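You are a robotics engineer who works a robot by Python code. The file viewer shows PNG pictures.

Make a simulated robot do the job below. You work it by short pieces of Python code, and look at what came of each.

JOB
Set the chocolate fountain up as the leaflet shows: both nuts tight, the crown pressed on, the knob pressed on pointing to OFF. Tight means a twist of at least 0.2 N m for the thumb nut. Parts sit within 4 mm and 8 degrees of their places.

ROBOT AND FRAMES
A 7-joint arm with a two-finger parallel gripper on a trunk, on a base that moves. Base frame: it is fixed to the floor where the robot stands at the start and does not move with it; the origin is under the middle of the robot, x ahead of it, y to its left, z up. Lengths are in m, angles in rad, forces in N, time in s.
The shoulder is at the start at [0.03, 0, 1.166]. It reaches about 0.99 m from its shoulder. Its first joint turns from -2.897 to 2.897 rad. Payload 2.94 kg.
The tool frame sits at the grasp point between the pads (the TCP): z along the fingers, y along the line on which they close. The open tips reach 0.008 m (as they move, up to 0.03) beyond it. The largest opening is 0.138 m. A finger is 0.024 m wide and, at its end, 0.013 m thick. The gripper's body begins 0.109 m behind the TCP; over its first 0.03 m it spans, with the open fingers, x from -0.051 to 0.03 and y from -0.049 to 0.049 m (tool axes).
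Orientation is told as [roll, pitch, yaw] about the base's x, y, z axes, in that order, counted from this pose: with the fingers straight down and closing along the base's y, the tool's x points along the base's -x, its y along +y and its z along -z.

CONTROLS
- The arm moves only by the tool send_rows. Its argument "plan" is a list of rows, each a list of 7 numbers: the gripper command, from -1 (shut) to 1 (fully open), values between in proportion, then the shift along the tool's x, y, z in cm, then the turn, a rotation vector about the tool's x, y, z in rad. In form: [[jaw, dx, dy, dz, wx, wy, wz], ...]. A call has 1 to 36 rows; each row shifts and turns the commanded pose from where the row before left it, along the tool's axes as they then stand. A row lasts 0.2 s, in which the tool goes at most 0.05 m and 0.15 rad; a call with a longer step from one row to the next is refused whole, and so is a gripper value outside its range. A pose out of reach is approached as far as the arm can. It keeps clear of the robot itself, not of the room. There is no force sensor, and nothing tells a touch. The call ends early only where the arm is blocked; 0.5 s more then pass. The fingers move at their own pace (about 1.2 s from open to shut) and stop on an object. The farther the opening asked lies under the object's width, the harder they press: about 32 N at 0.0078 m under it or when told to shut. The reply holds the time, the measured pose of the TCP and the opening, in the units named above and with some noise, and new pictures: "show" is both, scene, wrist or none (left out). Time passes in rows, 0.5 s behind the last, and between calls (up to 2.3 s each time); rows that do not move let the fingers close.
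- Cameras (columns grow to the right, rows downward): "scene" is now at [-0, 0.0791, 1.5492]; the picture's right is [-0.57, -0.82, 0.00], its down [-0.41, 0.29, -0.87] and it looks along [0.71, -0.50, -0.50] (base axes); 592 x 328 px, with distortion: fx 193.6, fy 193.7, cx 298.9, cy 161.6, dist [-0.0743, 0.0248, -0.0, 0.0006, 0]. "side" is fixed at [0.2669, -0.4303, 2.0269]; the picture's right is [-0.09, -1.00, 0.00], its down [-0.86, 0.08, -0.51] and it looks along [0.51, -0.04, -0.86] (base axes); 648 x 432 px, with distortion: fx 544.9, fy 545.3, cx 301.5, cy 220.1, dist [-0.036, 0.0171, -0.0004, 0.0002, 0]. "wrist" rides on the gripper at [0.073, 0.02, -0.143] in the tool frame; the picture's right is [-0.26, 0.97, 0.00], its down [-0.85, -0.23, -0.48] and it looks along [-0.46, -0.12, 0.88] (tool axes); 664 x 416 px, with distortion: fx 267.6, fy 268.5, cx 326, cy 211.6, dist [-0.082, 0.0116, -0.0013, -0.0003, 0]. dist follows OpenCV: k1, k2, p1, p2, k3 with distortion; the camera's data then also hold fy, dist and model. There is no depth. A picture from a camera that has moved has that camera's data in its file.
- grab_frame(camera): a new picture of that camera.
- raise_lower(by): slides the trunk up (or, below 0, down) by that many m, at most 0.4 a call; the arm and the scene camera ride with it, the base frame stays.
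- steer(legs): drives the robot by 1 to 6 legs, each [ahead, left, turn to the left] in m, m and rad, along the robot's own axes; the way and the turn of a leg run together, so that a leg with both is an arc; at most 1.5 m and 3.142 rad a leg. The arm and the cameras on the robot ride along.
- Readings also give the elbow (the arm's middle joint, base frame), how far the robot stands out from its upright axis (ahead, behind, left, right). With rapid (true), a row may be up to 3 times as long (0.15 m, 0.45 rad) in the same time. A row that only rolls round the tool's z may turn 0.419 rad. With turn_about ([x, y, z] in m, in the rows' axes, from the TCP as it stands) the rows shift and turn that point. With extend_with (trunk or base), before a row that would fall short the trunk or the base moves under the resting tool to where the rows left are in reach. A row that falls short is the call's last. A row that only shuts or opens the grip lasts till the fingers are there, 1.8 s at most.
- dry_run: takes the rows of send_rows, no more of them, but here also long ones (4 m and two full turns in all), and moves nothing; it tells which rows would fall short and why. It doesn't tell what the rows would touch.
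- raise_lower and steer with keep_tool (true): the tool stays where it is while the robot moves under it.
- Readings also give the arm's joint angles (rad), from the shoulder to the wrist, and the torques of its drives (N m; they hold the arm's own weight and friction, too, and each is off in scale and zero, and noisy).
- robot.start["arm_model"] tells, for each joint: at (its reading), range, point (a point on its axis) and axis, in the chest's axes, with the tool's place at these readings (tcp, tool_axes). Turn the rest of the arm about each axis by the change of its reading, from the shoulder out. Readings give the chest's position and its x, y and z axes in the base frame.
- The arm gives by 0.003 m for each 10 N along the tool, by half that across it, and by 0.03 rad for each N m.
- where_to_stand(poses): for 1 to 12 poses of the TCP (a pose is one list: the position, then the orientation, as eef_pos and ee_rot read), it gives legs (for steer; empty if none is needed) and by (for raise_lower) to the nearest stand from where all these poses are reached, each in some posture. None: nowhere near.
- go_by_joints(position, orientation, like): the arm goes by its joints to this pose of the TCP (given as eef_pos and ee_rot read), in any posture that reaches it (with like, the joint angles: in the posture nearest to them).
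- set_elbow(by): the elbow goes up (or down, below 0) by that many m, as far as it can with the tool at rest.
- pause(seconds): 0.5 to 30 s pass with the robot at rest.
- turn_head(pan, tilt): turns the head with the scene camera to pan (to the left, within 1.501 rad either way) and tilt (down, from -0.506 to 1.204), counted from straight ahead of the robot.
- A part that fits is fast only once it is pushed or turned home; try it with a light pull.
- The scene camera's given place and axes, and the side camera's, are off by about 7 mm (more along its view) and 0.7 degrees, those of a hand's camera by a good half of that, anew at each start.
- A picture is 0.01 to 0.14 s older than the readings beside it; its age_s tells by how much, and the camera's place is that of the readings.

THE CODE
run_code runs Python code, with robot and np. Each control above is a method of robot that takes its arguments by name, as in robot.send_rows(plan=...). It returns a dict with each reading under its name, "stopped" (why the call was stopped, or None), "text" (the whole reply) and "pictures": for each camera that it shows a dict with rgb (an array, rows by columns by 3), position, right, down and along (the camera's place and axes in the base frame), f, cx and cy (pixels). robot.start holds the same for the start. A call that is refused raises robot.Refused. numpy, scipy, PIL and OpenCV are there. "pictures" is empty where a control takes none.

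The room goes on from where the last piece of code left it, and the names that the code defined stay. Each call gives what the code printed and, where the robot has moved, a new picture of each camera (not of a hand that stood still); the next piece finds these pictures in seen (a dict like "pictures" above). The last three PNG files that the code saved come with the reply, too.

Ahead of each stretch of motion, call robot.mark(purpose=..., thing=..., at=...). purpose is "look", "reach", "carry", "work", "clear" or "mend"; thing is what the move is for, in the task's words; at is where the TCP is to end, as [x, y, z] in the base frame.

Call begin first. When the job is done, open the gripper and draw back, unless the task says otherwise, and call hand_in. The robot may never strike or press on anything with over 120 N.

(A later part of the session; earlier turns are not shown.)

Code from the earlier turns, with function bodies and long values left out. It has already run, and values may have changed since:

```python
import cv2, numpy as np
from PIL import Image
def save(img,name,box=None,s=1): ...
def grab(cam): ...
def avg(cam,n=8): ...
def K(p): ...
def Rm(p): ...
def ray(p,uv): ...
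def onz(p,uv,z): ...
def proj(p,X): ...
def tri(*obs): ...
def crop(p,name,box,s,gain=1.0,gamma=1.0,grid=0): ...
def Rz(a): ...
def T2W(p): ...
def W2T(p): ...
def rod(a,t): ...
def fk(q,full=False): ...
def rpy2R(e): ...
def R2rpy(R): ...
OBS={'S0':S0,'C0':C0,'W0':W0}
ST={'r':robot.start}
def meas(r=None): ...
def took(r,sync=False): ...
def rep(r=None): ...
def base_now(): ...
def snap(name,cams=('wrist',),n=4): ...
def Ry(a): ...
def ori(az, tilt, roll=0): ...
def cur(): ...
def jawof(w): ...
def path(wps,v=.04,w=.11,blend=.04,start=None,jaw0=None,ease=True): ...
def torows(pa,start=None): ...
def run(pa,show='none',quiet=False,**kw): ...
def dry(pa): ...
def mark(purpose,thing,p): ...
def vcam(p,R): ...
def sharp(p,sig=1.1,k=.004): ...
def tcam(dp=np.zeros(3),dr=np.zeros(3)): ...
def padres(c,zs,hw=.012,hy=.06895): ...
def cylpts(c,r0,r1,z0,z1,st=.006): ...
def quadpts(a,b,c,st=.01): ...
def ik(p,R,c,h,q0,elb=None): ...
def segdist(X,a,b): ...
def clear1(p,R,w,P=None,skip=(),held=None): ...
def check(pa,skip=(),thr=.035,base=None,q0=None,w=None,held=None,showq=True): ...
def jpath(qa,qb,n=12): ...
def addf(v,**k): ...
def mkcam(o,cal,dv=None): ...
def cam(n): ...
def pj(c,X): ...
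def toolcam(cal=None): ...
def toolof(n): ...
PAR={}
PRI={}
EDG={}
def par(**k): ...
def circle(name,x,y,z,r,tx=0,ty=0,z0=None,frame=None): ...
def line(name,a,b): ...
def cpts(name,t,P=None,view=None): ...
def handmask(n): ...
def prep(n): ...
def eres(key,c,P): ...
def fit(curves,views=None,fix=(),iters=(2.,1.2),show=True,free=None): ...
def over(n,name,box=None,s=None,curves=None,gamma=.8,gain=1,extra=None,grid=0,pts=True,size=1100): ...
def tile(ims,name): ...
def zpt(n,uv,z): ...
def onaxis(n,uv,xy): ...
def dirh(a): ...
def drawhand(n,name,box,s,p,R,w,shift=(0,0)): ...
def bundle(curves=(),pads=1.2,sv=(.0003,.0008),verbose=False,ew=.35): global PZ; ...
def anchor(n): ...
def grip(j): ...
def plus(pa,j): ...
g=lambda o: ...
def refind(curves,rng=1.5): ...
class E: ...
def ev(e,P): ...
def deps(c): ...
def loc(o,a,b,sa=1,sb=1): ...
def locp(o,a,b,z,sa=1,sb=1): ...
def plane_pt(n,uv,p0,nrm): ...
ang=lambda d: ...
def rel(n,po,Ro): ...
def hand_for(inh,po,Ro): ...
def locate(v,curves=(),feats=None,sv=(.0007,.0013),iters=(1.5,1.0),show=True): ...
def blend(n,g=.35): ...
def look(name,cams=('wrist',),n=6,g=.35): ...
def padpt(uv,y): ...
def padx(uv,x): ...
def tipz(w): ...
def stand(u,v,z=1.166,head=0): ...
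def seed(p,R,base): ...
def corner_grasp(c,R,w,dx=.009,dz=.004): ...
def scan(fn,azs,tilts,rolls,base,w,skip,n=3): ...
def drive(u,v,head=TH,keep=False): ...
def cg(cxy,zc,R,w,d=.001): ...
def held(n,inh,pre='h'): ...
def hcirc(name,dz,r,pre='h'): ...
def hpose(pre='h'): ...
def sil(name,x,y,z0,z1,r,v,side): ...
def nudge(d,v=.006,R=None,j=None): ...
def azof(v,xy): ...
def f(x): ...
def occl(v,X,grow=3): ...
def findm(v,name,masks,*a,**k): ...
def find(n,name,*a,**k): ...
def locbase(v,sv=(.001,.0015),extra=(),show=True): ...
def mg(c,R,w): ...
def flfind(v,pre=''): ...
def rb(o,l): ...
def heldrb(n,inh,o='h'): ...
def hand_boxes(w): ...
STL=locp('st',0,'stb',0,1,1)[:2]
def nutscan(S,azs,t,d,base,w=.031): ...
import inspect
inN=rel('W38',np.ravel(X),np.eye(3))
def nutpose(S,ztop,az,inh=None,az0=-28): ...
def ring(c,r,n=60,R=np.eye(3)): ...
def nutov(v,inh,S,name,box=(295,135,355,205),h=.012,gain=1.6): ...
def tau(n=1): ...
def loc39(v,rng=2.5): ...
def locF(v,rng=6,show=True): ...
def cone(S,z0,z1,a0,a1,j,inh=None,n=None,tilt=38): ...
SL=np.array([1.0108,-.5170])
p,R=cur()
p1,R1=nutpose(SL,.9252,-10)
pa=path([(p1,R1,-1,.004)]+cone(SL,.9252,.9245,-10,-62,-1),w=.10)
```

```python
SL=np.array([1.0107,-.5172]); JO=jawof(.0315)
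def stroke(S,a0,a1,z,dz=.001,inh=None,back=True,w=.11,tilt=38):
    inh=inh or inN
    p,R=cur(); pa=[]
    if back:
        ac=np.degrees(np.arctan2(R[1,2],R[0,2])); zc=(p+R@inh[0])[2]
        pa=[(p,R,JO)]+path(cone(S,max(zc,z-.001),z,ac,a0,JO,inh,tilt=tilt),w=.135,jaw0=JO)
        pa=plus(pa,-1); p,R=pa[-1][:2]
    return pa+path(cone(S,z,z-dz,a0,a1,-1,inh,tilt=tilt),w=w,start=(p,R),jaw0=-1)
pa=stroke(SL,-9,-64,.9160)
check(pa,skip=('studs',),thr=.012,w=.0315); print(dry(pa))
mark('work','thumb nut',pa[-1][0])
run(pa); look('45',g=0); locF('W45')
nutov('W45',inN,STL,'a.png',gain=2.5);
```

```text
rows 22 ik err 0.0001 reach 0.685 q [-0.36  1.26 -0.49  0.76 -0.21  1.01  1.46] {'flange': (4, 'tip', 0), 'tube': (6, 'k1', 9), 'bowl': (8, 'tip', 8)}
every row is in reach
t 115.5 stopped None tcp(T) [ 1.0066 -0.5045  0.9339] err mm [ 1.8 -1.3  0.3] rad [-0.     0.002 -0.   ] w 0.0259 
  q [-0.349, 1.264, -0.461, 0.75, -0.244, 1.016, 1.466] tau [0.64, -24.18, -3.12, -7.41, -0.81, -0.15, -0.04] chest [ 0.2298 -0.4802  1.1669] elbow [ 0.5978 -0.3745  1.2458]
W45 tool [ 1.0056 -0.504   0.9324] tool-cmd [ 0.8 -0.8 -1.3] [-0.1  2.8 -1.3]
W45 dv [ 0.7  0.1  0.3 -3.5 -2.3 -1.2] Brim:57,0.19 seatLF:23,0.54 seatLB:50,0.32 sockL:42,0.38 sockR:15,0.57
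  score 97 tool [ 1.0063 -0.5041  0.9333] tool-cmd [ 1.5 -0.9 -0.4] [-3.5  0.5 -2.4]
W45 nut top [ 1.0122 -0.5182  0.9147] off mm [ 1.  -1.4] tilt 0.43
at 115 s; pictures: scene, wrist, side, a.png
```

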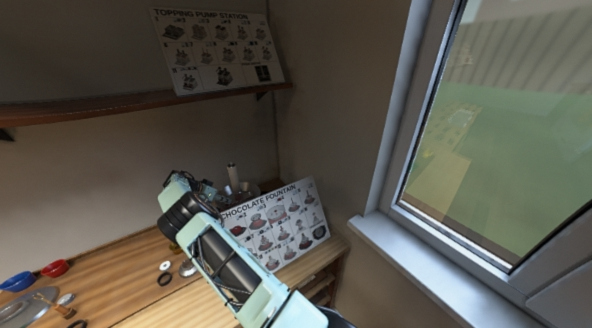

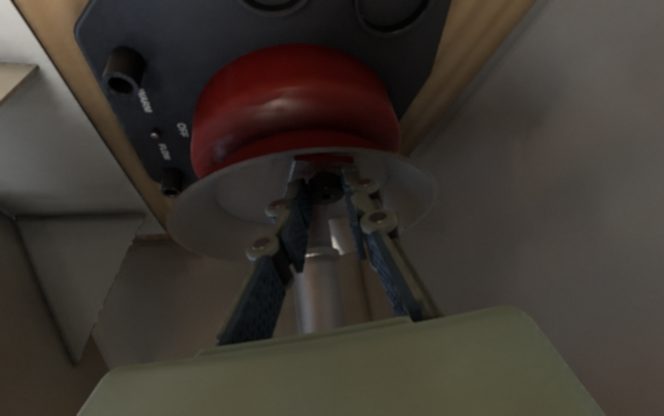

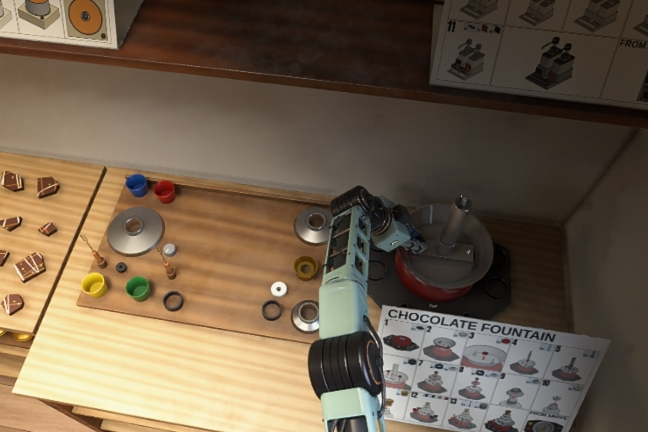

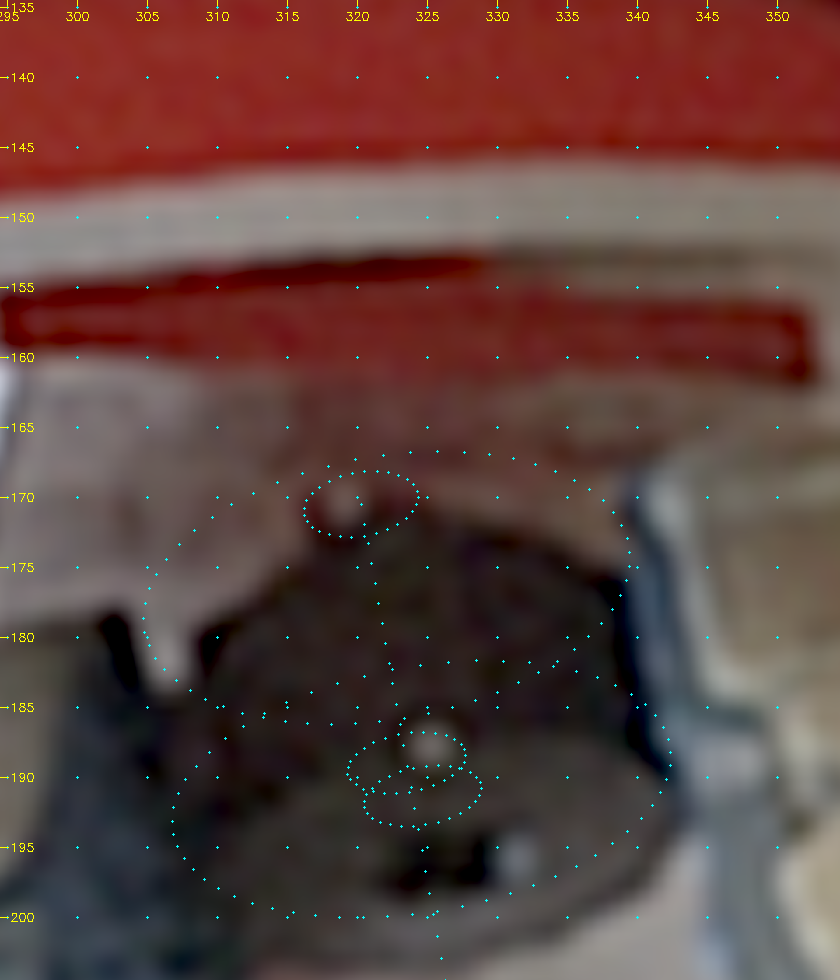

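```python
def hole(v,guess=(326,195),r=7):
    g=prep(v).mean(2); g=cv2.GaussianBlur(g,(0,0),1.2); x0,y0=int(guess[0]),int(guess[1])
    sub=g[y0-r:y0+r+1,x0-r:x0+r+1]; bg=cv2.GaussianBlur(g,(0,0),4)[y0-r:y0+r+1,x0-r:x0+r+1]
    d=bg-sub; iy,ix=np.unravel_index(np.argmax(d),d.shape); w=np.clip(d-.5*d.max(),0,None); yy,xx=np.mgrid[:2*r+1,:2*r+1]; w[(abs(yy-iy)>3)|(abs(xx-ix)>6)]=0
    return np.array([(w*xx).sum()/w.sum()+x0-r,(w*yy).sum()/w.sum()+y0-r])
def nuth(v,S,guess=(326,195)):
    uv=hole(v,guess); X=onaxis(v,uv,S); print('  ',v,'hole',uv.round(1),'nut top z %.4f'%X[2]); return X[2]
ST_L=(1.0106,-.5173)
for v,g in [('W42',(325,191)),('W43',(325,191)),('W44',(325,192)),('W45',(326,196))]: nuth(v,ST_L,g)
k=46
for i in range(3):
    pa=stroke(SL,-8,-64,.9160); r=run(pa)
    look(str(k),g=0); locF('W%d'%k,show=False); nuth('W%d'%k,ST_L); k+=1
    if r['stopped'] or abs(tau()[6]+.04)>.12: break
nutov('W%d'%(k-1),inN,STL,'a.png',gain=2.5);
```

```text
W42 hole [329.7 197.3] nut top z 0.9301
   W43 hole [329.9 197.3] nut top z 0.9253
   W44 hole [329.4 196.5] nut top z 0.9233
   W45 hole [326.5 196.7] nut top z 0.9197
t 121.4 stopped None tcp(T) [ 1.0068 -0.504   0.934 ] err mm [ 2.  -0.8  0.4] rad [0.001 0.001 0.002] w 0.0245 
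  q [-0.353, 1.267, -0.468, 0.749, -0.237, 1.016, 1.463] tau [-0.27, -23.28, -2.78, -7.1, -0.5, -0.84, 0.06] chest [ 0.2303 -0.481   1.1677] elbow [ 0.5973 -0.3732  1.2479]
W46 tool [ 1.0081 -0.5037  0.9354] tool-cmd [ 3.3 -0.5  1.7] [-0.6  0.9  1.4]
  score 94 tool [ 1.0062 -0.5039  0.934 ] tool-cmd [ 1.4 -0.7  0.4] [-5.   0.5 -0.6]
   W46 hole [325.4 195.2] nut top z 0.9191
t 127.2 stopped None tcp(T) [ 1.0083 -0.504   0.9338] err mm [ 3.5 -0.8  0.2] rad [ 0.002  0.005 -0.   ] w 0.026 
  q [-0.36, 1.278, -0.506, 0.735, -0.188, 1.023, 1.442] tau [-0.99, -23.05, -1.83, -7.95, -0.25, -0.56, -0.15] chest [ 0.2303 -0.4811  1.1678] elbow [ 0.5976 -0.3727  1.2412]
W47 tool [ 1.0064 -0.5036  0.9358] tool-cmd [ 1.6 -0.4  2.1] [ 0.2  4.1 -0.8]
  score 89 tool [ 1.0068 -0.5039  0.9342] tool-cmd [ 2.  -0.7  0.5] [-2.3  2.  -6.1]
   W47 hole [325.4 194.7] nut top z 0.9189
t 133.8 stopped None tcp(T) [ 1.0087 -0.5038  0.9338] err mm [ 3.9 -0.6  0.2] rad [-0.007  0.    -0.   ] w 0.0251 
  q [-0.363, 1.278, -0.504, 0.737, -0.199, 1.021, 1.449] tau [-1.93, -23.61, -2.31, -7.74, -0.38, -0.7, -0.05] chest [ 0.23   -0.4815  1.1679] elbow [ 0.5977 -0.3692  1.2403]
W48 tool [ 1.0087 -0.5054  0.9343] tool-cmd [ 3.9 -2.2  0.7] [-6.1  2.6  0.7]
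  score 97 tool [ 1.0071 -0.5041  0.934 ] tool-cmd [ 2.3 -0.9  0.3] [-8.1  2.9 -1.7]
   W48 hole [325.4 194. ] nut top z 0.9184
W48 nut top [ 1.0129 -0.5182  0.9154] off mm [ 1.7 -1.4] tilt 0.6
at 134 s; pictures: scene, wrist, side, a.png
```

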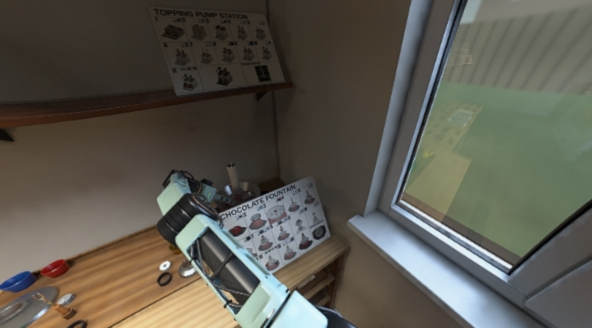

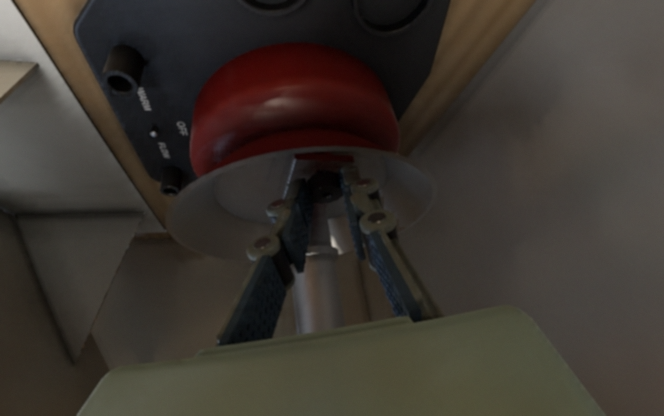

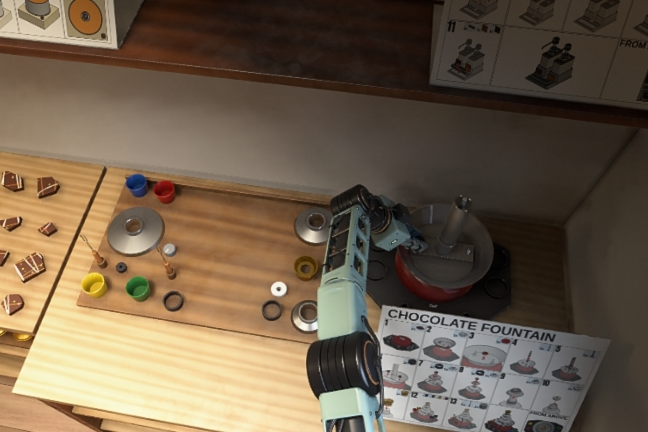

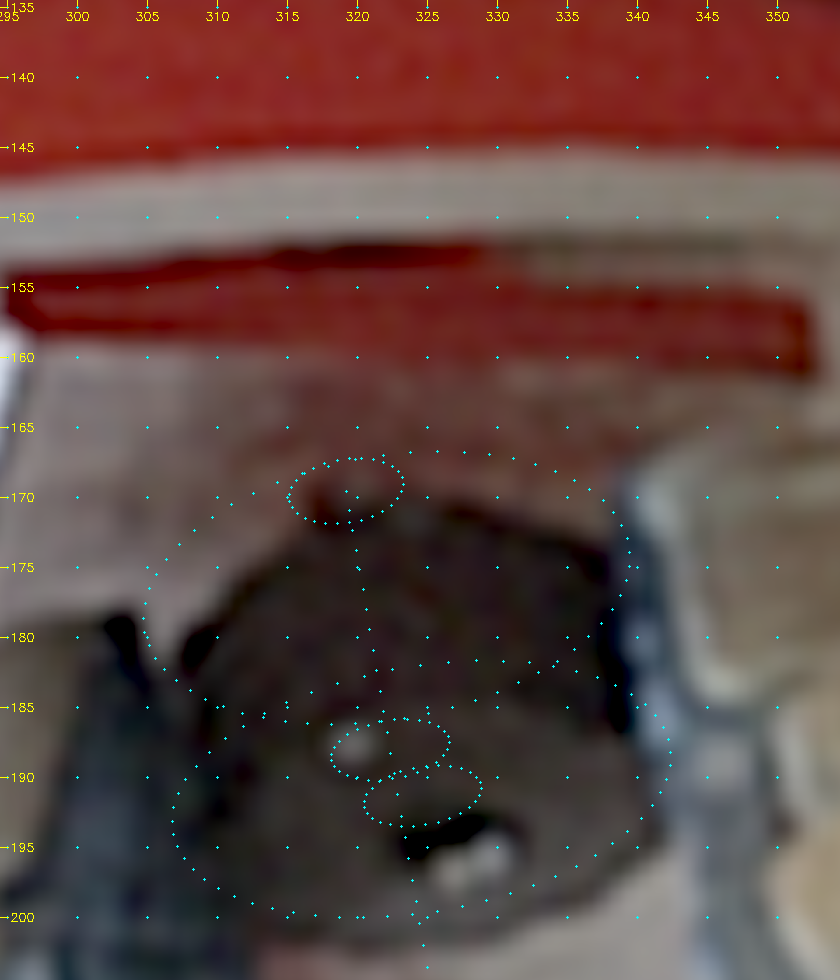

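```python
run(nudge([0,0,.004],v=.003)); look('49',g=0,n=10); locF('W49')
ims=[crop({'rgbf':prep(v)},None,(295,145,355,210),9,3.0,.75,5) for v in ['W48','W49']]
tile(ims,'a.png')
```

```text
t 134.7 stopped None tcp(T) [ 1.0087 -0.5039  0.9341] err mm [ 3.9 -0.7 -3.5] rad [-0.005  0.004 -0.001] w 0.0251 
  q [-0.363, 1.276, -0.504, 0.738, -0.199, 1.023, 1.447] tau [-1.44, -28.69, -3.34, -9.84, -1.16, -0.69, -0.13] chest [ 0.2301 -0.4809  1.166 ] elbow [ 0.5944 -0.3705  1.2409]
W49 tool [ 1.0088 -0.5055  0.9346] tool-cmd [ 4.  -2.3 -3.1] [-5.1  5.3 -0. ]
W49 dv [-1.1  2.  -1.7 -4.9 -4.4 -6.1] Brim:50,0.29 seatLF:21,0.59 seatLB:43,0.13 sockL:43,0.26 sockR:18,0.65
  score 96 tool [ 1.0071 -0.5041  0.9338] tool-cmd [ 2.3 -0.9 -3.9] [-9.9  1.  -6.1]
at 135 s; pictures: scene, wrist, side, a.png
```

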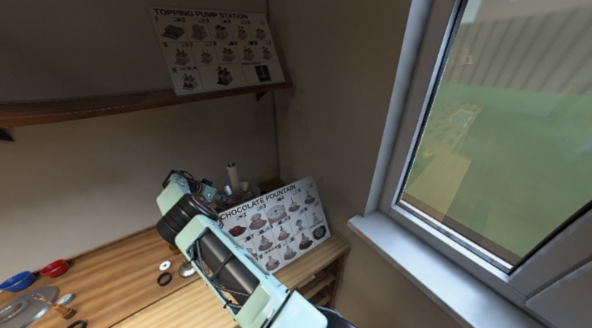

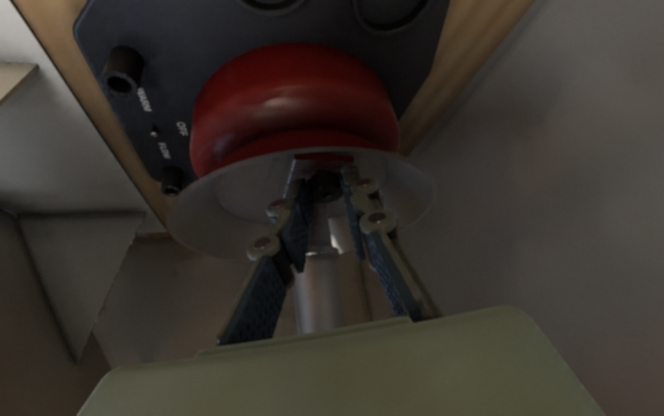

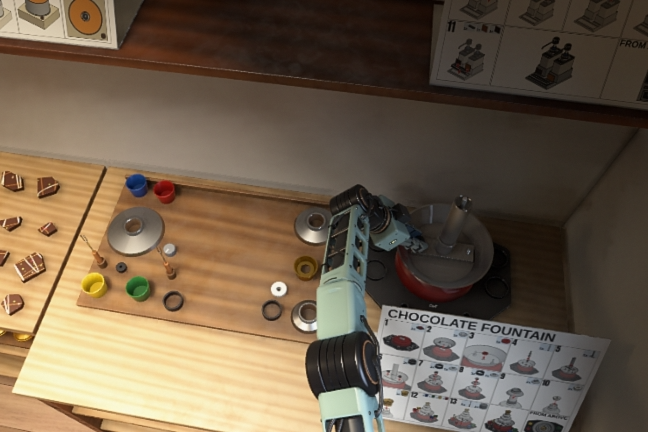

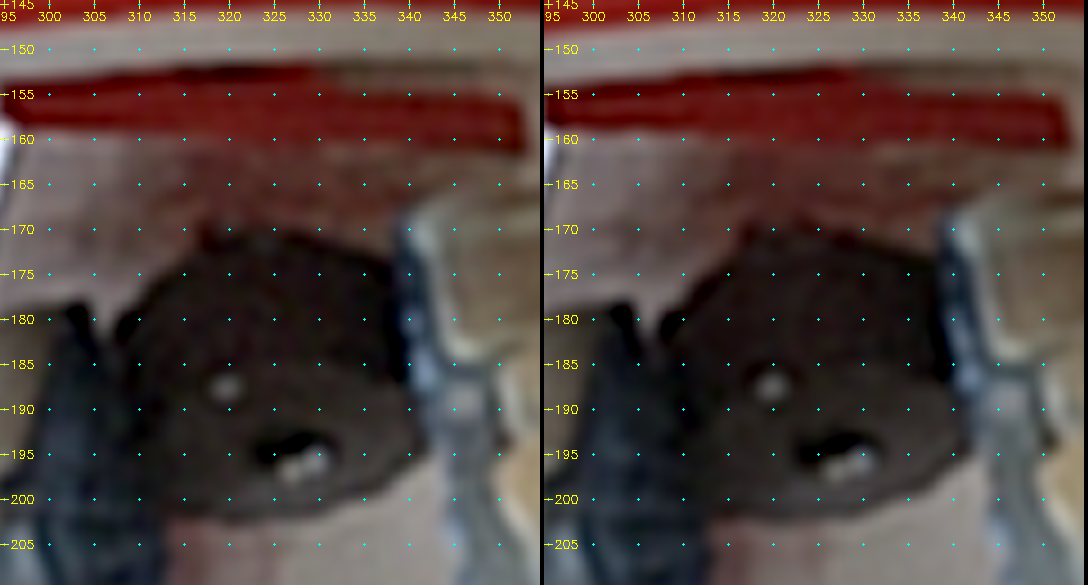

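```python
for uv in [(.243,-.40),(.243,-.35),(.243,-.31)]:
    print(uv); nutscan(ST_L,[-4,-8,-40,-70,-75,-80],38,.005,stand(*uv))
print(base_now(),W2T(base_now()[0]),ST['r']['stands out'])
```

```text
(0.243, -0.4)
  az -4 r0.567 2.8:tube/k1 6.4:bowl/tip 36.8:base/tip [ 0.3  0.9  0.1  1.5 -0.   0.1 -0.1]
  az -8 r0.566 4.0:tube/k1 5.9:bowl/tip 36.9:base/tip [ 0.2  0.9  0.   1.5 -0.   0.1 -0. ]
  az -40 r0.599 8.5:bowl/tip 9.7:tube/tip 34.7:base/tip [-0.3  1.  -0.6  1.3  0.1  0.4  0.8]
  az -70 r0.678 13.3:bowl/k1 21.8:tube/tip 33.7:base/tip [-0.4  1.3 -0.8  0.8  0.1  1.   1.3]
  az -75 r0.693 14.5:bowl/k1 23.4:tube/tip 33.8:base/tip [-0.3  1.4 -0.8  0.7  0.1  1.1  1.4]
  az -80 r0.709 15.3:bowl/k1 24.8:tube/tip 33.9:base/tip [-0.2  1.5 -0.8  0.4  0.1  1.3  1.5]
(0.243, -0.35)
  az -4 r0.578 2.8:tube/k1 6.4:bowl/tip 36.8:base/tip [ 0.4  0.9  0.2  1.4 -0.   0.2 -0.3]
  az -8 r0.577 4.0:tube/k1 5.9:bowl/tip 36.9:base/tip [ 0.3  0.9  0.1  1.5 -0.   0.1 -0.1]
  az -40 r0.601 8.5:bowl/tip 9.7:tube/tip 34.7:base/tip [-0.2  1.  -0.5  1.3  0.   0.3  0.7]
  az -70 r0.676 13.3:bowl/k1 21.8:tube/tip 33.7:base/tip [-0.3  1.3 -0.7  0.8  0.1  0.9  1.3]
  az -75 r0.691 14.5:bowl/k1 23.4:tube/tip 33.8:base/tip [-0.2  1.3 -0.8  0.7  0.1  1.   1.4]
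  az -80 r0.707 15.3:bowl/k1 24.8:tube/tip 33.9:base/tip [-0.2  1.4 -0.8  0.5  0.1  1.2  1.4]
(0.243, -0.31)
  az -4 r0.590 2.8:tube/k1 6.4:bowl/tip 36.8:base/tip [ 0.5  0.9  0.3  1.4 -0.   0.2 -0.3]
  az -8 r0.588 4.0:tube/k1 5.9:bowl/tip 36.9:base/tip [ 0.4  0.9  0.2  1.4 -0.   0.2 -0.2]
  az -40 r0.606 8.5:bowl/tip 9.7:tube/tip 34.7:base/tip [-0.1  1.  -0.5  1.3  0.   0.3  0.7]
  az -70 r0.677 13.3:bowl/k1 21.8:tube/tip 33.7:base/tip [-0.2  1.3 -0.7  0.8  0.1  0.9  1.2]
  az -75 r0.692 14.5:bowl/k1 23.4:tube/tip 33.8:base/tip [-0.2  1.3 -0.7  0.7  0.1  1.   1.3]
  az -80 r0.707 15.3:bowl/k1 24.8:tube/tip 33.9:base/tip [-0.1  1.4 -0.7  0.5  0.1  1.2  1.4]
(array([ 0.1066, -0.5224,  1.166 ]), np.float64(-0.24657932142564515)) [ 0.2301 -0.4809  1.166 ] [0.812, 0.283, 0.283, 0.283]
at 135 s; pictures: none, as the robot has not moved
```

```python
k=50; NS=4
def strokes(n,S,a0,a1,z,St,inh=None,tilt=38,dz=.001):
    global k,NS
    for i in range(n):
        pa=stroke(S,a0,a1,z,dz=dz,inh=inh,w=.125,tilt=tilt); r=run(pa,quiet=True); NS+=1
        p,R=meas(); print(NS,'t %.0f'%r['time'] if 'time' in r else '', 'tau',tau().round(2),'w %.4f'%r['width'],'err',((W2T(p)-cur()[0])*1e3).round(1),r['stopped'])
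        snap(str(k),('wrist',),6); k+=1
        if r['stopped'] or tau()[6]>.17: break
    locF('W%d'%(k-1),show=False)
mark('work','thumb nut',nutpose(SL,.915,-66)[0])
strokes(6,SL+[.0004,0],-8,-66,.9158,ST_L)
ims=[crop({'rgbf':prep('W%d'%i)},None,(298,148,352,208),7,3.0,.75,5) for i in range(max(50,k-6),k)]
while len(ims)%3: ims.append(ims[0]*0)
Image.fromarray(np.vstack([np.hstack(ims[i:i+3]) for i in range(0,len(ims),3)])).save('a.png')
```

```text
5  tau [ -1.52 -23.77  -1.66  -8.41  -0.04  -1.1    0.02] w 0.0261 err [ 3.1 -0.1  1.2] None
6  tau [ -3.19 -24.11  -1.58  -8.49  -0.02  -1.35   0.01] w 0.0259 err [ 3.2 -0.6  1.7] None
7  tau [ -2.42 -24.61  -2.24  -8.52  -0.13  -1.01   0.08] w 0.0250 err [ 3.2 -0.4  1.3] None
8  tau [ -2.32 -24.64  -2.    -8.21  -0.05  -1.49   0.02] w 0.0258 err [ 3.2 -0.6  1.7] None
9  tau [ -3.21 -24.08  -2.24  -8.23  -0.09  -0.97   0.06] w 0.0251 err [ 1.5 -1.7  1.3] None
10  tau [ -4.12 -24.2   -1.35  -9.34   0.51  -1.89  -0.05] w 0.0259 err [ 1.4 -1.7  1.5] None
  score 101 tool [ 1.0078 -0.5049  0.9351] tool-cmd [ 2.1 -1.9  1.6] [-9.1  8.8 -2.7]
at 169 s; pictures: scene, wrist, side, a.png
```

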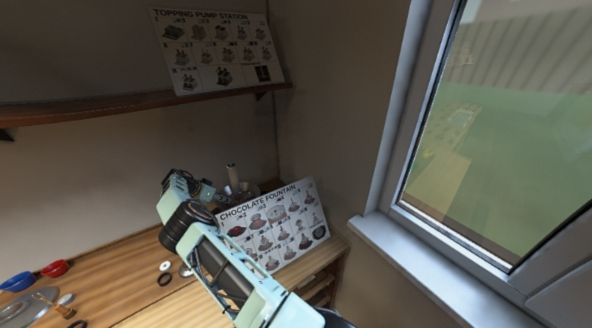

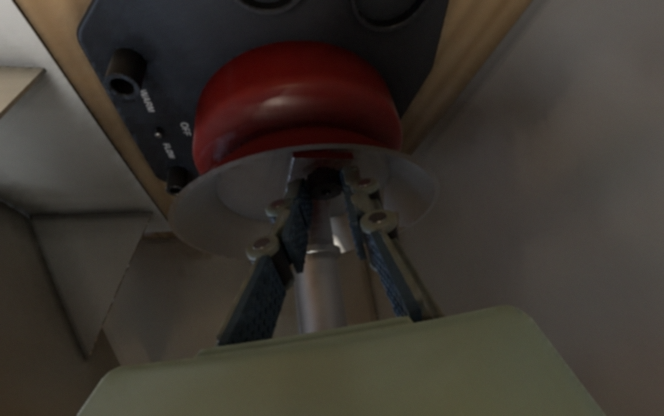

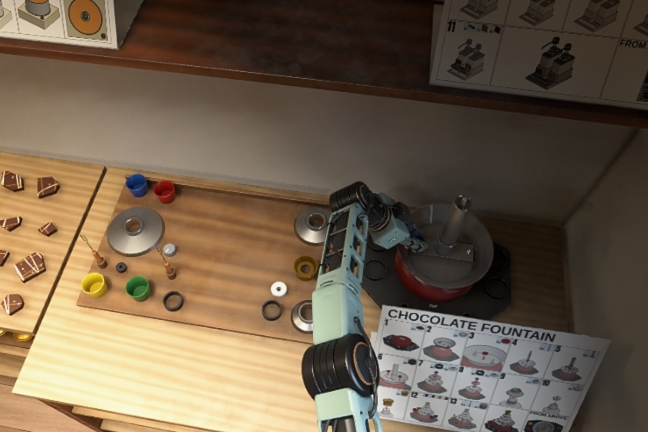

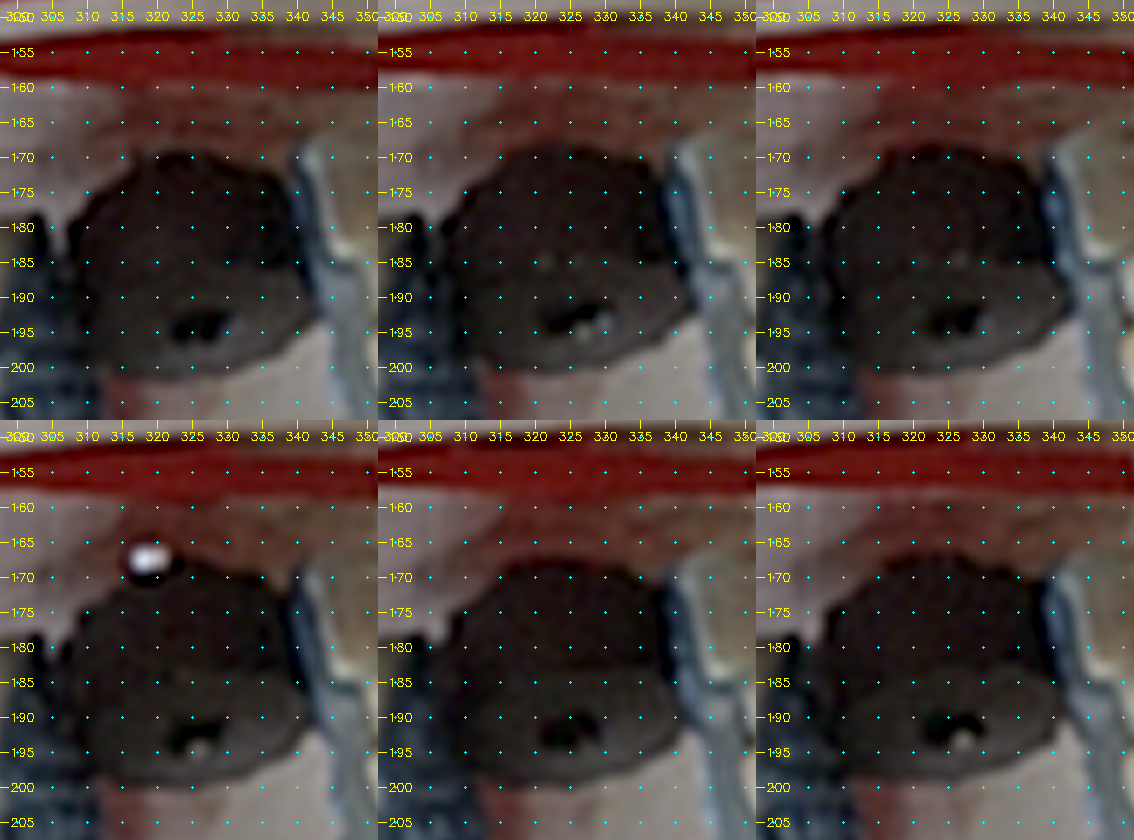

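```python
k0=k
strokes(6,SL+[.0006,0],-8,-66,.9156,ST_L)
print(ST['r']['joint angles'])
def sheet(k0,k1,name='a.png',box=(298,148,352,208),gain=3.0):
    ims=[crop({'rgbf':prep('W%d'%i)},None,box,7,gain,.75,5) for i in range(k0,k1)]
    while len(ims)%3: ims.append(ims[0]*0)
    Image.fromarray(np.vstack([np.hstack(ims[i:i+3]) for i in range(0,len(ims),3)])).save(name)
sheet(k0,k)
```

```text
11  tau [ -5.91 -23.83  -1.04  -9.38   0.77  -2.04  -0.03] w 0.0259 err [ 1.9 -2.4  3.4] None
12  tau [ -5.24 -24.98  -1.53  -8.95   0.53  -1.85  -0.07] w 0.0259 err [ 3.7 -1.8  2.2] None
13  tau [ -6.18 -24.31  -0.25  -9.14   1.13  -2.02  -0.09] w 0.0248 err [ 2.5 -2.2  2.5] None
14  tau [ -6.26 -25.15  -1.97 -10.58   0.67  -2.26   0.03] w 0.0248 err [ 2.4 -1.8  2.2] None
15  tau [ -7.55 -24.84  -1.11 -10.33   1.44  -2.76   0.05] w 0.0248 err [ 2.5 -1.8  2.6] None
16  tau [ -7.46 -25.28  -1.41 -10.69   1.11  -2.58   0.08] w 0.0248 err [ 2.4 -1.8  2.6] None
  score 96 tool [ 1.008  -0.5062  0.9359] tool-cmd [ 2.1 -3.2  2.7] [-6.7  2.8  3.3]
[-0.422, 1.372, -0.819, 0.653, 0.159, 1.086, 1.34]
at 204 s; pictures: scene, wrist, side, a.png
```

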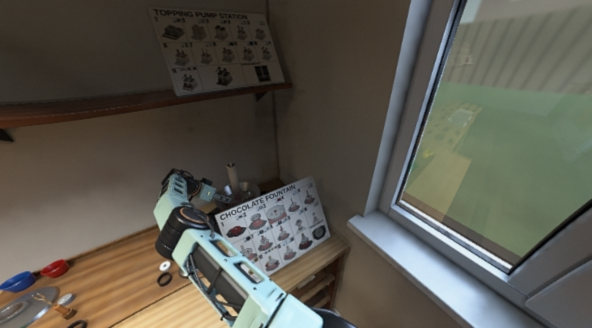

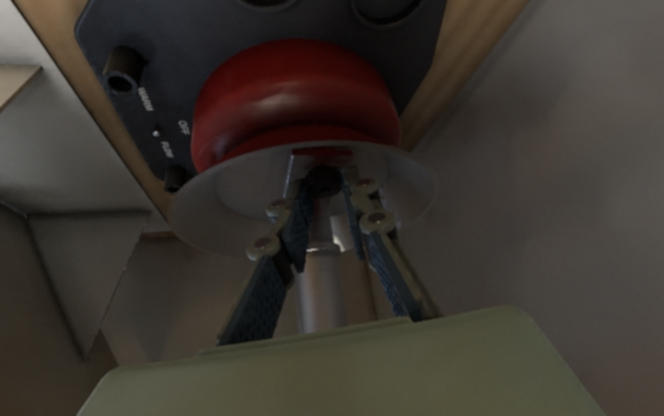

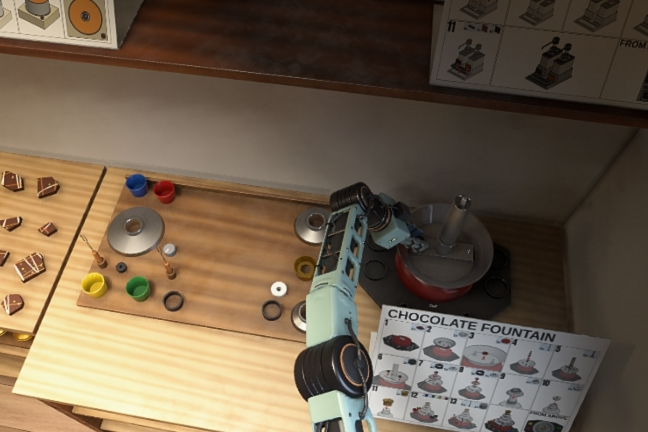

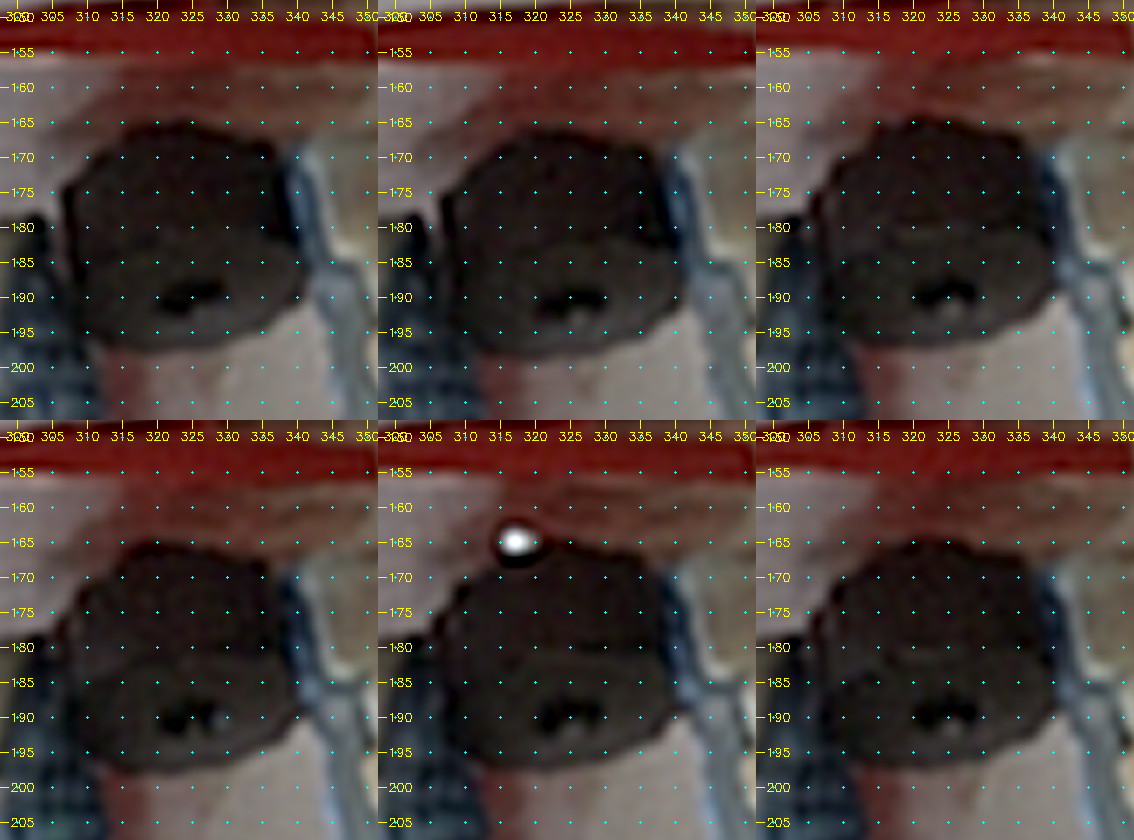

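```python
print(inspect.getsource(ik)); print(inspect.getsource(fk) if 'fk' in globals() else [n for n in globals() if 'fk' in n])
tA=tau().copy(); qA=np.array(ST['r']['joint angles'])
p,R=cur(); run([(p,R,JO)]); tB=tau().copy(); look('62',g=0,n=8); print('d',tA-tB)
S=SL+[.0004,0]
pa=plus(path(cone(S,.9150,.9155,-66,-12,JO),w=.135,jaw0=JO),-1)
run(pa); tC=tau().copy(); look('63',g=0,n=8)
run(path(cone(S,.9155,.9153,-12,-24,-1),w=.06,jaw0=-1)); tD=tau().copy(); look('64',g=0,n=8); print('d',tD-tC)
sheet(62,65,box=(298,148,352,208),gain=3.5)
```

```text
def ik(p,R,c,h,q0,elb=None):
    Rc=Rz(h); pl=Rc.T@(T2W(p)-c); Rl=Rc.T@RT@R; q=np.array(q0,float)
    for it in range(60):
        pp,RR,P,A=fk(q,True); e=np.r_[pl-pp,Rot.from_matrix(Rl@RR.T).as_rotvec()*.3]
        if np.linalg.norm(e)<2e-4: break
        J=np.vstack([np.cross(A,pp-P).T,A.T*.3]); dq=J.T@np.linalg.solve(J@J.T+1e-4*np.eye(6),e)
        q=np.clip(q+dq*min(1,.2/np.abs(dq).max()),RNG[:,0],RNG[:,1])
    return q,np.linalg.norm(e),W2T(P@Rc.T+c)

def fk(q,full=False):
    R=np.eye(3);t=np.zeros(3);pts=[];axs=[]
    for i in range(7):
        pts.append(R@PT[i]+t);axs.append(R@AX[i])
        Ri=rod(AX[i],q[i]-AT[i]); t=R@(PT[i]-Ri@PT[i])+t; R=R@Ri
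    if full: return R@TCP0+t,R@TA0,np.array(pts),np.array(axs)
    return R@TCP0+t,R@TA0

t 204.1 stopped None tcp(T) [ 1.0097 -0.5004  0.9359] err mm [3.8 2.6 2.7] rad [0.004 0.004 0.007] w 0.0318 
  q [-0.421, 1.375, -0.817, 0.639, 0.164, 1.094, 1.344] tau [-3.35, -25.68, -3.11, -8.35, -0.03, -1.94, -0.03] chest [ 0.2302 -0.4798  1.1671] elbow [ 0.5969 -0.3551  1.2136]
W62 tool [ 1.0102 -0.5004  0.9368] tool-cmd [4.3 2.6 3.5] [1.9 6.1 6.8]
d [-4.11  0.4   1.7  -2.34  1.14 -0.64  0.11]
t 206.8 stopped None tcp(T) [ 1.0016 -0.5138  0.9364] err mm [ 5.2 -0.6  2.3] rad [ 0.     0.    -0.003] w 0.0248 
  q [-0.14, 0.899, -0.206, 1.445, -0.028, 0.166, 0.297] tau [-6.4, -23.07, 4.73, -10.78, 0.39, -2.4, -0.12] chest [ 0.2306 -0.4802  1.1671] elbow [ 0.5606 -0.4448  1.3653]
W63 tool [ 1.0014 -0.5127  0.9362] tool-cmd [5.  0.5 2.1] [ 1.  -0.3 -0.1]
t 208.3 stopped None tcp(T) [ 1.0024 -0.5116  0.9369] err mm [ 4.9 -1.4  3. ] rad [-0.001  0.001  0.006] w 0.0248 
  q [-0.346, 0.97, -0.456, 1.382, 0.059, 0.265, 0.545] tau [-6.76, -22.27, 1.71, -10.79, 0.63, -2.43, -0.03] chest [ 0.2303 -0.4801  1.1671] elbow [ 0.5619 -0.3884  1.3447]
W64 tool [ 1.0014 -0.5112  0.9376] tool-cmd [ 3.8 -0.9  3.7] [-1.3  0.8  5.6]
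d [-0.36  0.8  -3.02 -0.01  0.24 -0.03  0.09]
at 208 s; pictures: scene, wrist, side, a.png
```

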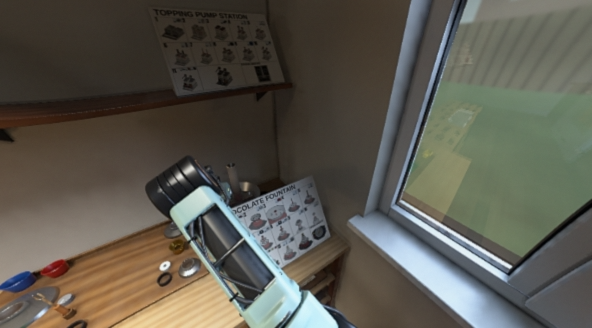

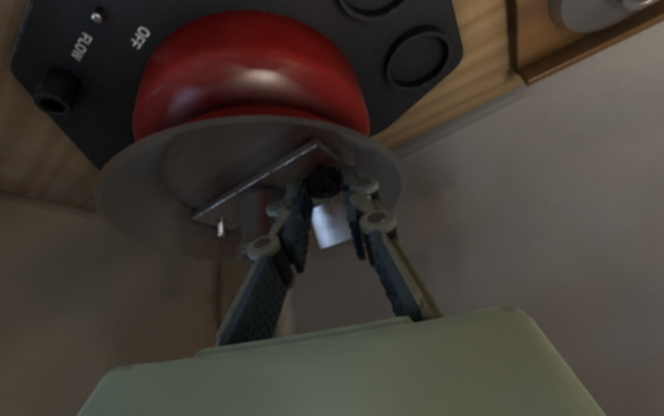

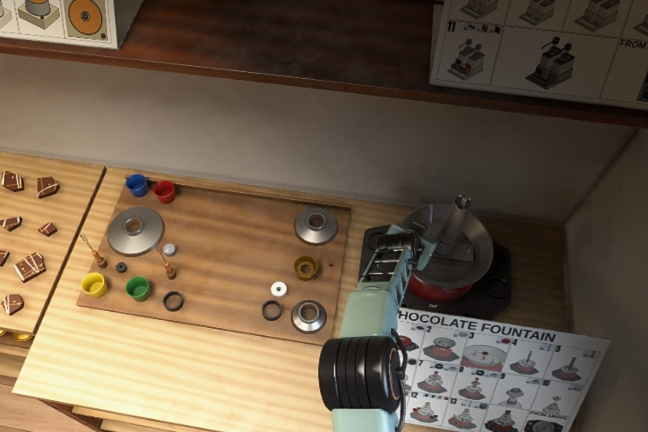

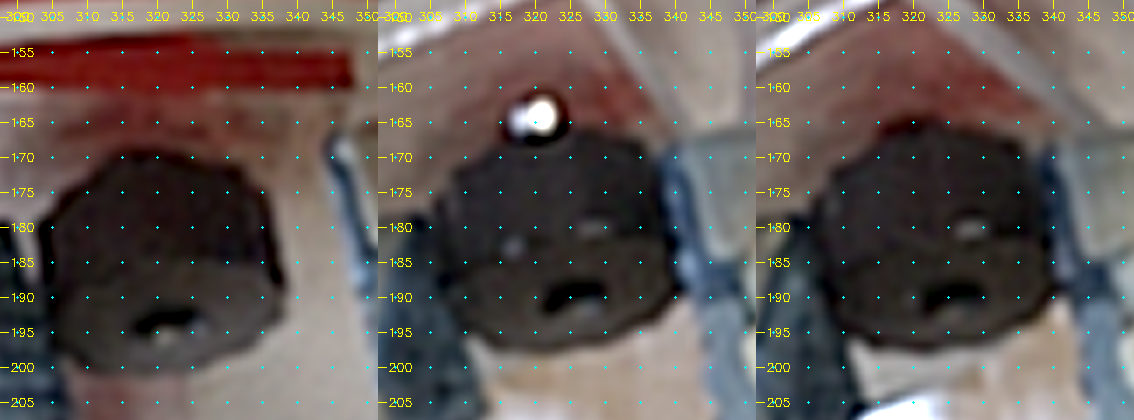

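```python
par(qx=(1.0106,.0004),qy=(-.5173,.0004),qz=(.917,.004),qr=(.0124,.0001))
circle('qtop','qx','qy','qz','qr'); circle('qbot','qx','qy',['qz',-.012],'qr')
res={}
for i in [45,46,47,48,50,51,52,53,54,55,56,57,58,59,60,61,62,63,64]:
    v='W%d'%i
    if (v,'Brim') not in EDG:
        import io,contextlib
        with contextlib.redirect_stdout(io.StringIO()): locF(v,show=False)
    c=cam(v); a=np.arctan2(-.5173-c['position'][1],1.0106-c['position'][0])/2/np.pi
    PAR.update(qx=1.0106,qy=-.5173,qz=.9175)
    find(v,'qtop',4,arc=(a-.11,a+.11),pol=1,thr=2,mask=False,step=.7); find(v,'qbot',4,arc=(a+.5-.15,a+.5+.15),pol=1,thr=1,mask=False,step=.7)
    fit(['qtop','qbot'],views=[v],free=['qz'],show=False,iters=(2.,))
    res[v]=PAR['qz']; p,R=toolof(v)
    print(v,'nut top %.4f'%PAR['qz'],[len(EDG[(v,k_)]['d']) for k_ in('qtop','qbot')],'tool-cmd',((p-W2T(OBS[v]['cmd'][0]))*1e3).round(1))
over('W64','a.png',box=(295,145,355,210),curves=['qtop','qbot'],gamma=.6,gain=2.2);
```

```text
W45 nut top 0.9189 [31, 31] tool-cmd [ 1.5 -0.9 -0.4]
W46 nut top 0.9187 [31, 32] tool-cmd [ 1.4 -0.7  0.4]
W47 nut top 0.9185 [31, 29] tool-cmd [ 2.  -0.7  0.5]
W48 nut top 0.9185 [30, 29] tool-cmd [ 2.3 -0.9  0.3]
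W50 nut top 0.9183 [30, 28] tool-cmd [ 2.1 -0.7  1. ]
W51 nut top 0.9180 [31, 27] tool-cmd [ 2.2 -1.1  1.5]
W52 nut top 0.9177 [29, 26] tool-cmd [ 2.4 -1.1  1.1]
W53 nut top 0.9179 [31, 28] tool-cmd [ 2.2 -1.3  1.5]
W54 nut top 0.9175 [31, 28] tool-cmd [ 2.3 -1.7  1.5]
W55 nut top 0.9173 [31, 28] tool-cmd [ 2.1 -1.9  1.6]
W56 nut top 0.9176 [31, 34] tool-cmd [ 2.  -2.3  2.9]
W57 nut top 0.9174 [31, 31] tool-cmd [ 2.3 -2.6  1.7]
W58 nut top 0.9174 [31, 31] tool-cmd [ 2.4 -3.4  2.5]
W59 nut top 0.9174 [31, 29] tool-cmd [ 2.2 -3.   2.2]
W60 nut top 0.9176 [31, 30] tool-cmd [ 2.2 -3.   2.6]
W61 nut top 0.9174 [31, 33] tool-cmd [ 2.1 -3.2  2.7]
W62 nut top 0.9174 [30, 28] tool-cmd [3.6 2.6 3. ]
W63 nut top 0.9190 [31, 44] tool-cmd [ 2.9 -0.7  2.6]
W64 nut top 0.9186 [31, 41] tool-cmd [ 3.2 -1.4  2.3]
at 208 s; pictures: a.png
```

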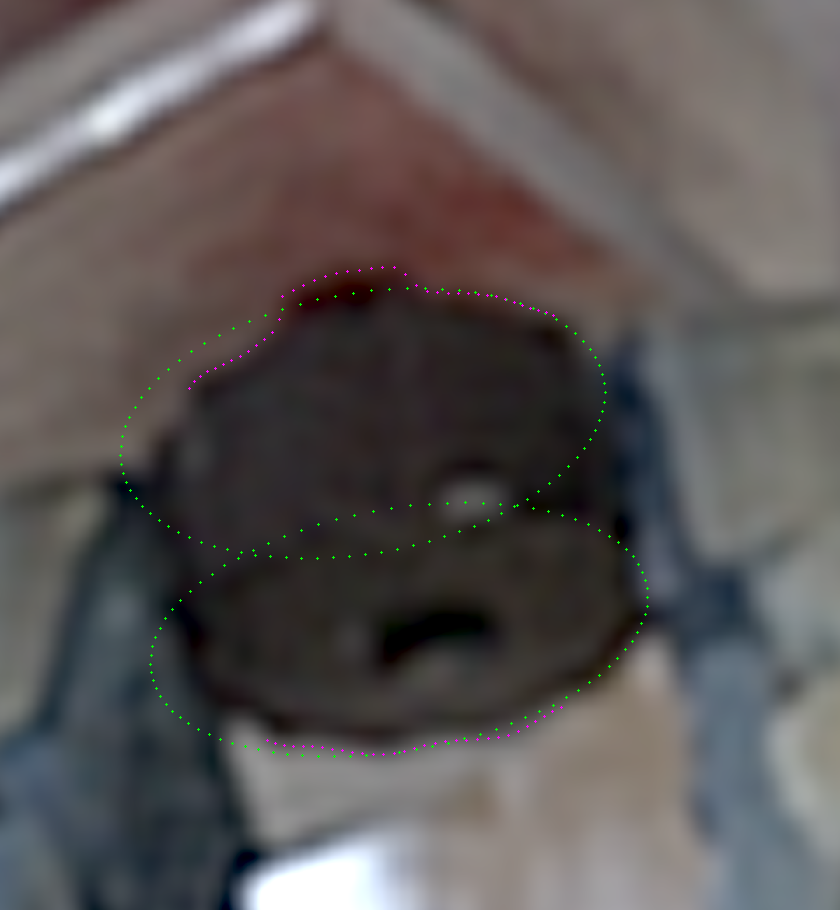

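```python
def shiftST(d): ST['p']=T2W(W2T(ST['p'])+np.array(d))
def nutz(v,S=(1.0106,-.5173),z0=.9175):
    c=cam(v); a=np.arctan2(S[1]-c['position'][1],S[0]-c['position'][0])/2/np.pi
    PAR.update(qx=S[0],qy=S[1],qz=z0); PRI['qz']=(z0,.004)
    find(v,'qtop',4,arc=(a-.11,a+.11),pol=1,thr=2,mask=False,step=.7); find(v,'qbot',4,arc=(a+.5-.15,a+.5+.15),pol=1,thr=1,mask=False,step=.7)
    fit(['qtop','qbot'],views=[v],free=['qz'],show=False,iters=(2.,)); return PAR['qz']
def quiet(f,*a,**k):
    with contextlib.redirect_stdout(io.StringIO()): return f(*a,**k)
shiftST([.003,.006,.003]); JO=jawof(.033)
S=SL.copy()
mark('mend','thumb nut',nutpose(S,.915,-66)[0])
run(path(cone(S,.9160,.9150,-24,-66,-1),w=.11,jaw0=-1))
run(grip(JO)); look('65',g=0); locF('W65',show=False); print(nutz('W65'))
sheet(65,66,gain=3.5)
```

```text
t 210.3 stopped None tcp(T) [ 1.0062 -0.5045  0.9356] err mm [ 0.9 -1.5  2. ] rad [-0.003  0.     0.009] w 0.0248 
  q [-0.447, 1.36, -0.841, 0.707, 0.188, 1.047, 1.325] tau [-1.58, -21.6, -2.78, -6.12, 0.38, -1.25, 0.03] chest [ 0.23   -0.4796  1.1671] elbow [ 0.5938 -0.3483  1.224 ]
t 210.9 stopped None tcp(T) [ 1.0086 -0.5031  0.9338] err mm [ 3.4 -0.1  0.2] rad [ 0.003 -0.004  0.01 ] w 0.0328 
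  q [-0.443, 1.363, -0.841, 0.698, 0.194, 1.051, 1.332] tau [0.75, -23.55, -4.79, -5.21, -0.88, -0.24, -0.09] chest [ 0.2307 -0.4794  1.1671] elbow [ 0.5927 -0.3496  1.2186]
W65 tool [ 1.0084 -0.5038  0.9345] tool-cmd [ 3.1 -0.9  0.8] [ 4.2 -5.5  9.4]
  score 98 tool [ 1.0076 -0.504   0.933 ] tool-cmd [ 2.3 -1.  -0.6] [ 4.4 -8.4  3.6]
0.9175967609782264
at 211 s; pictures: scene, wrist, side, a.png
```

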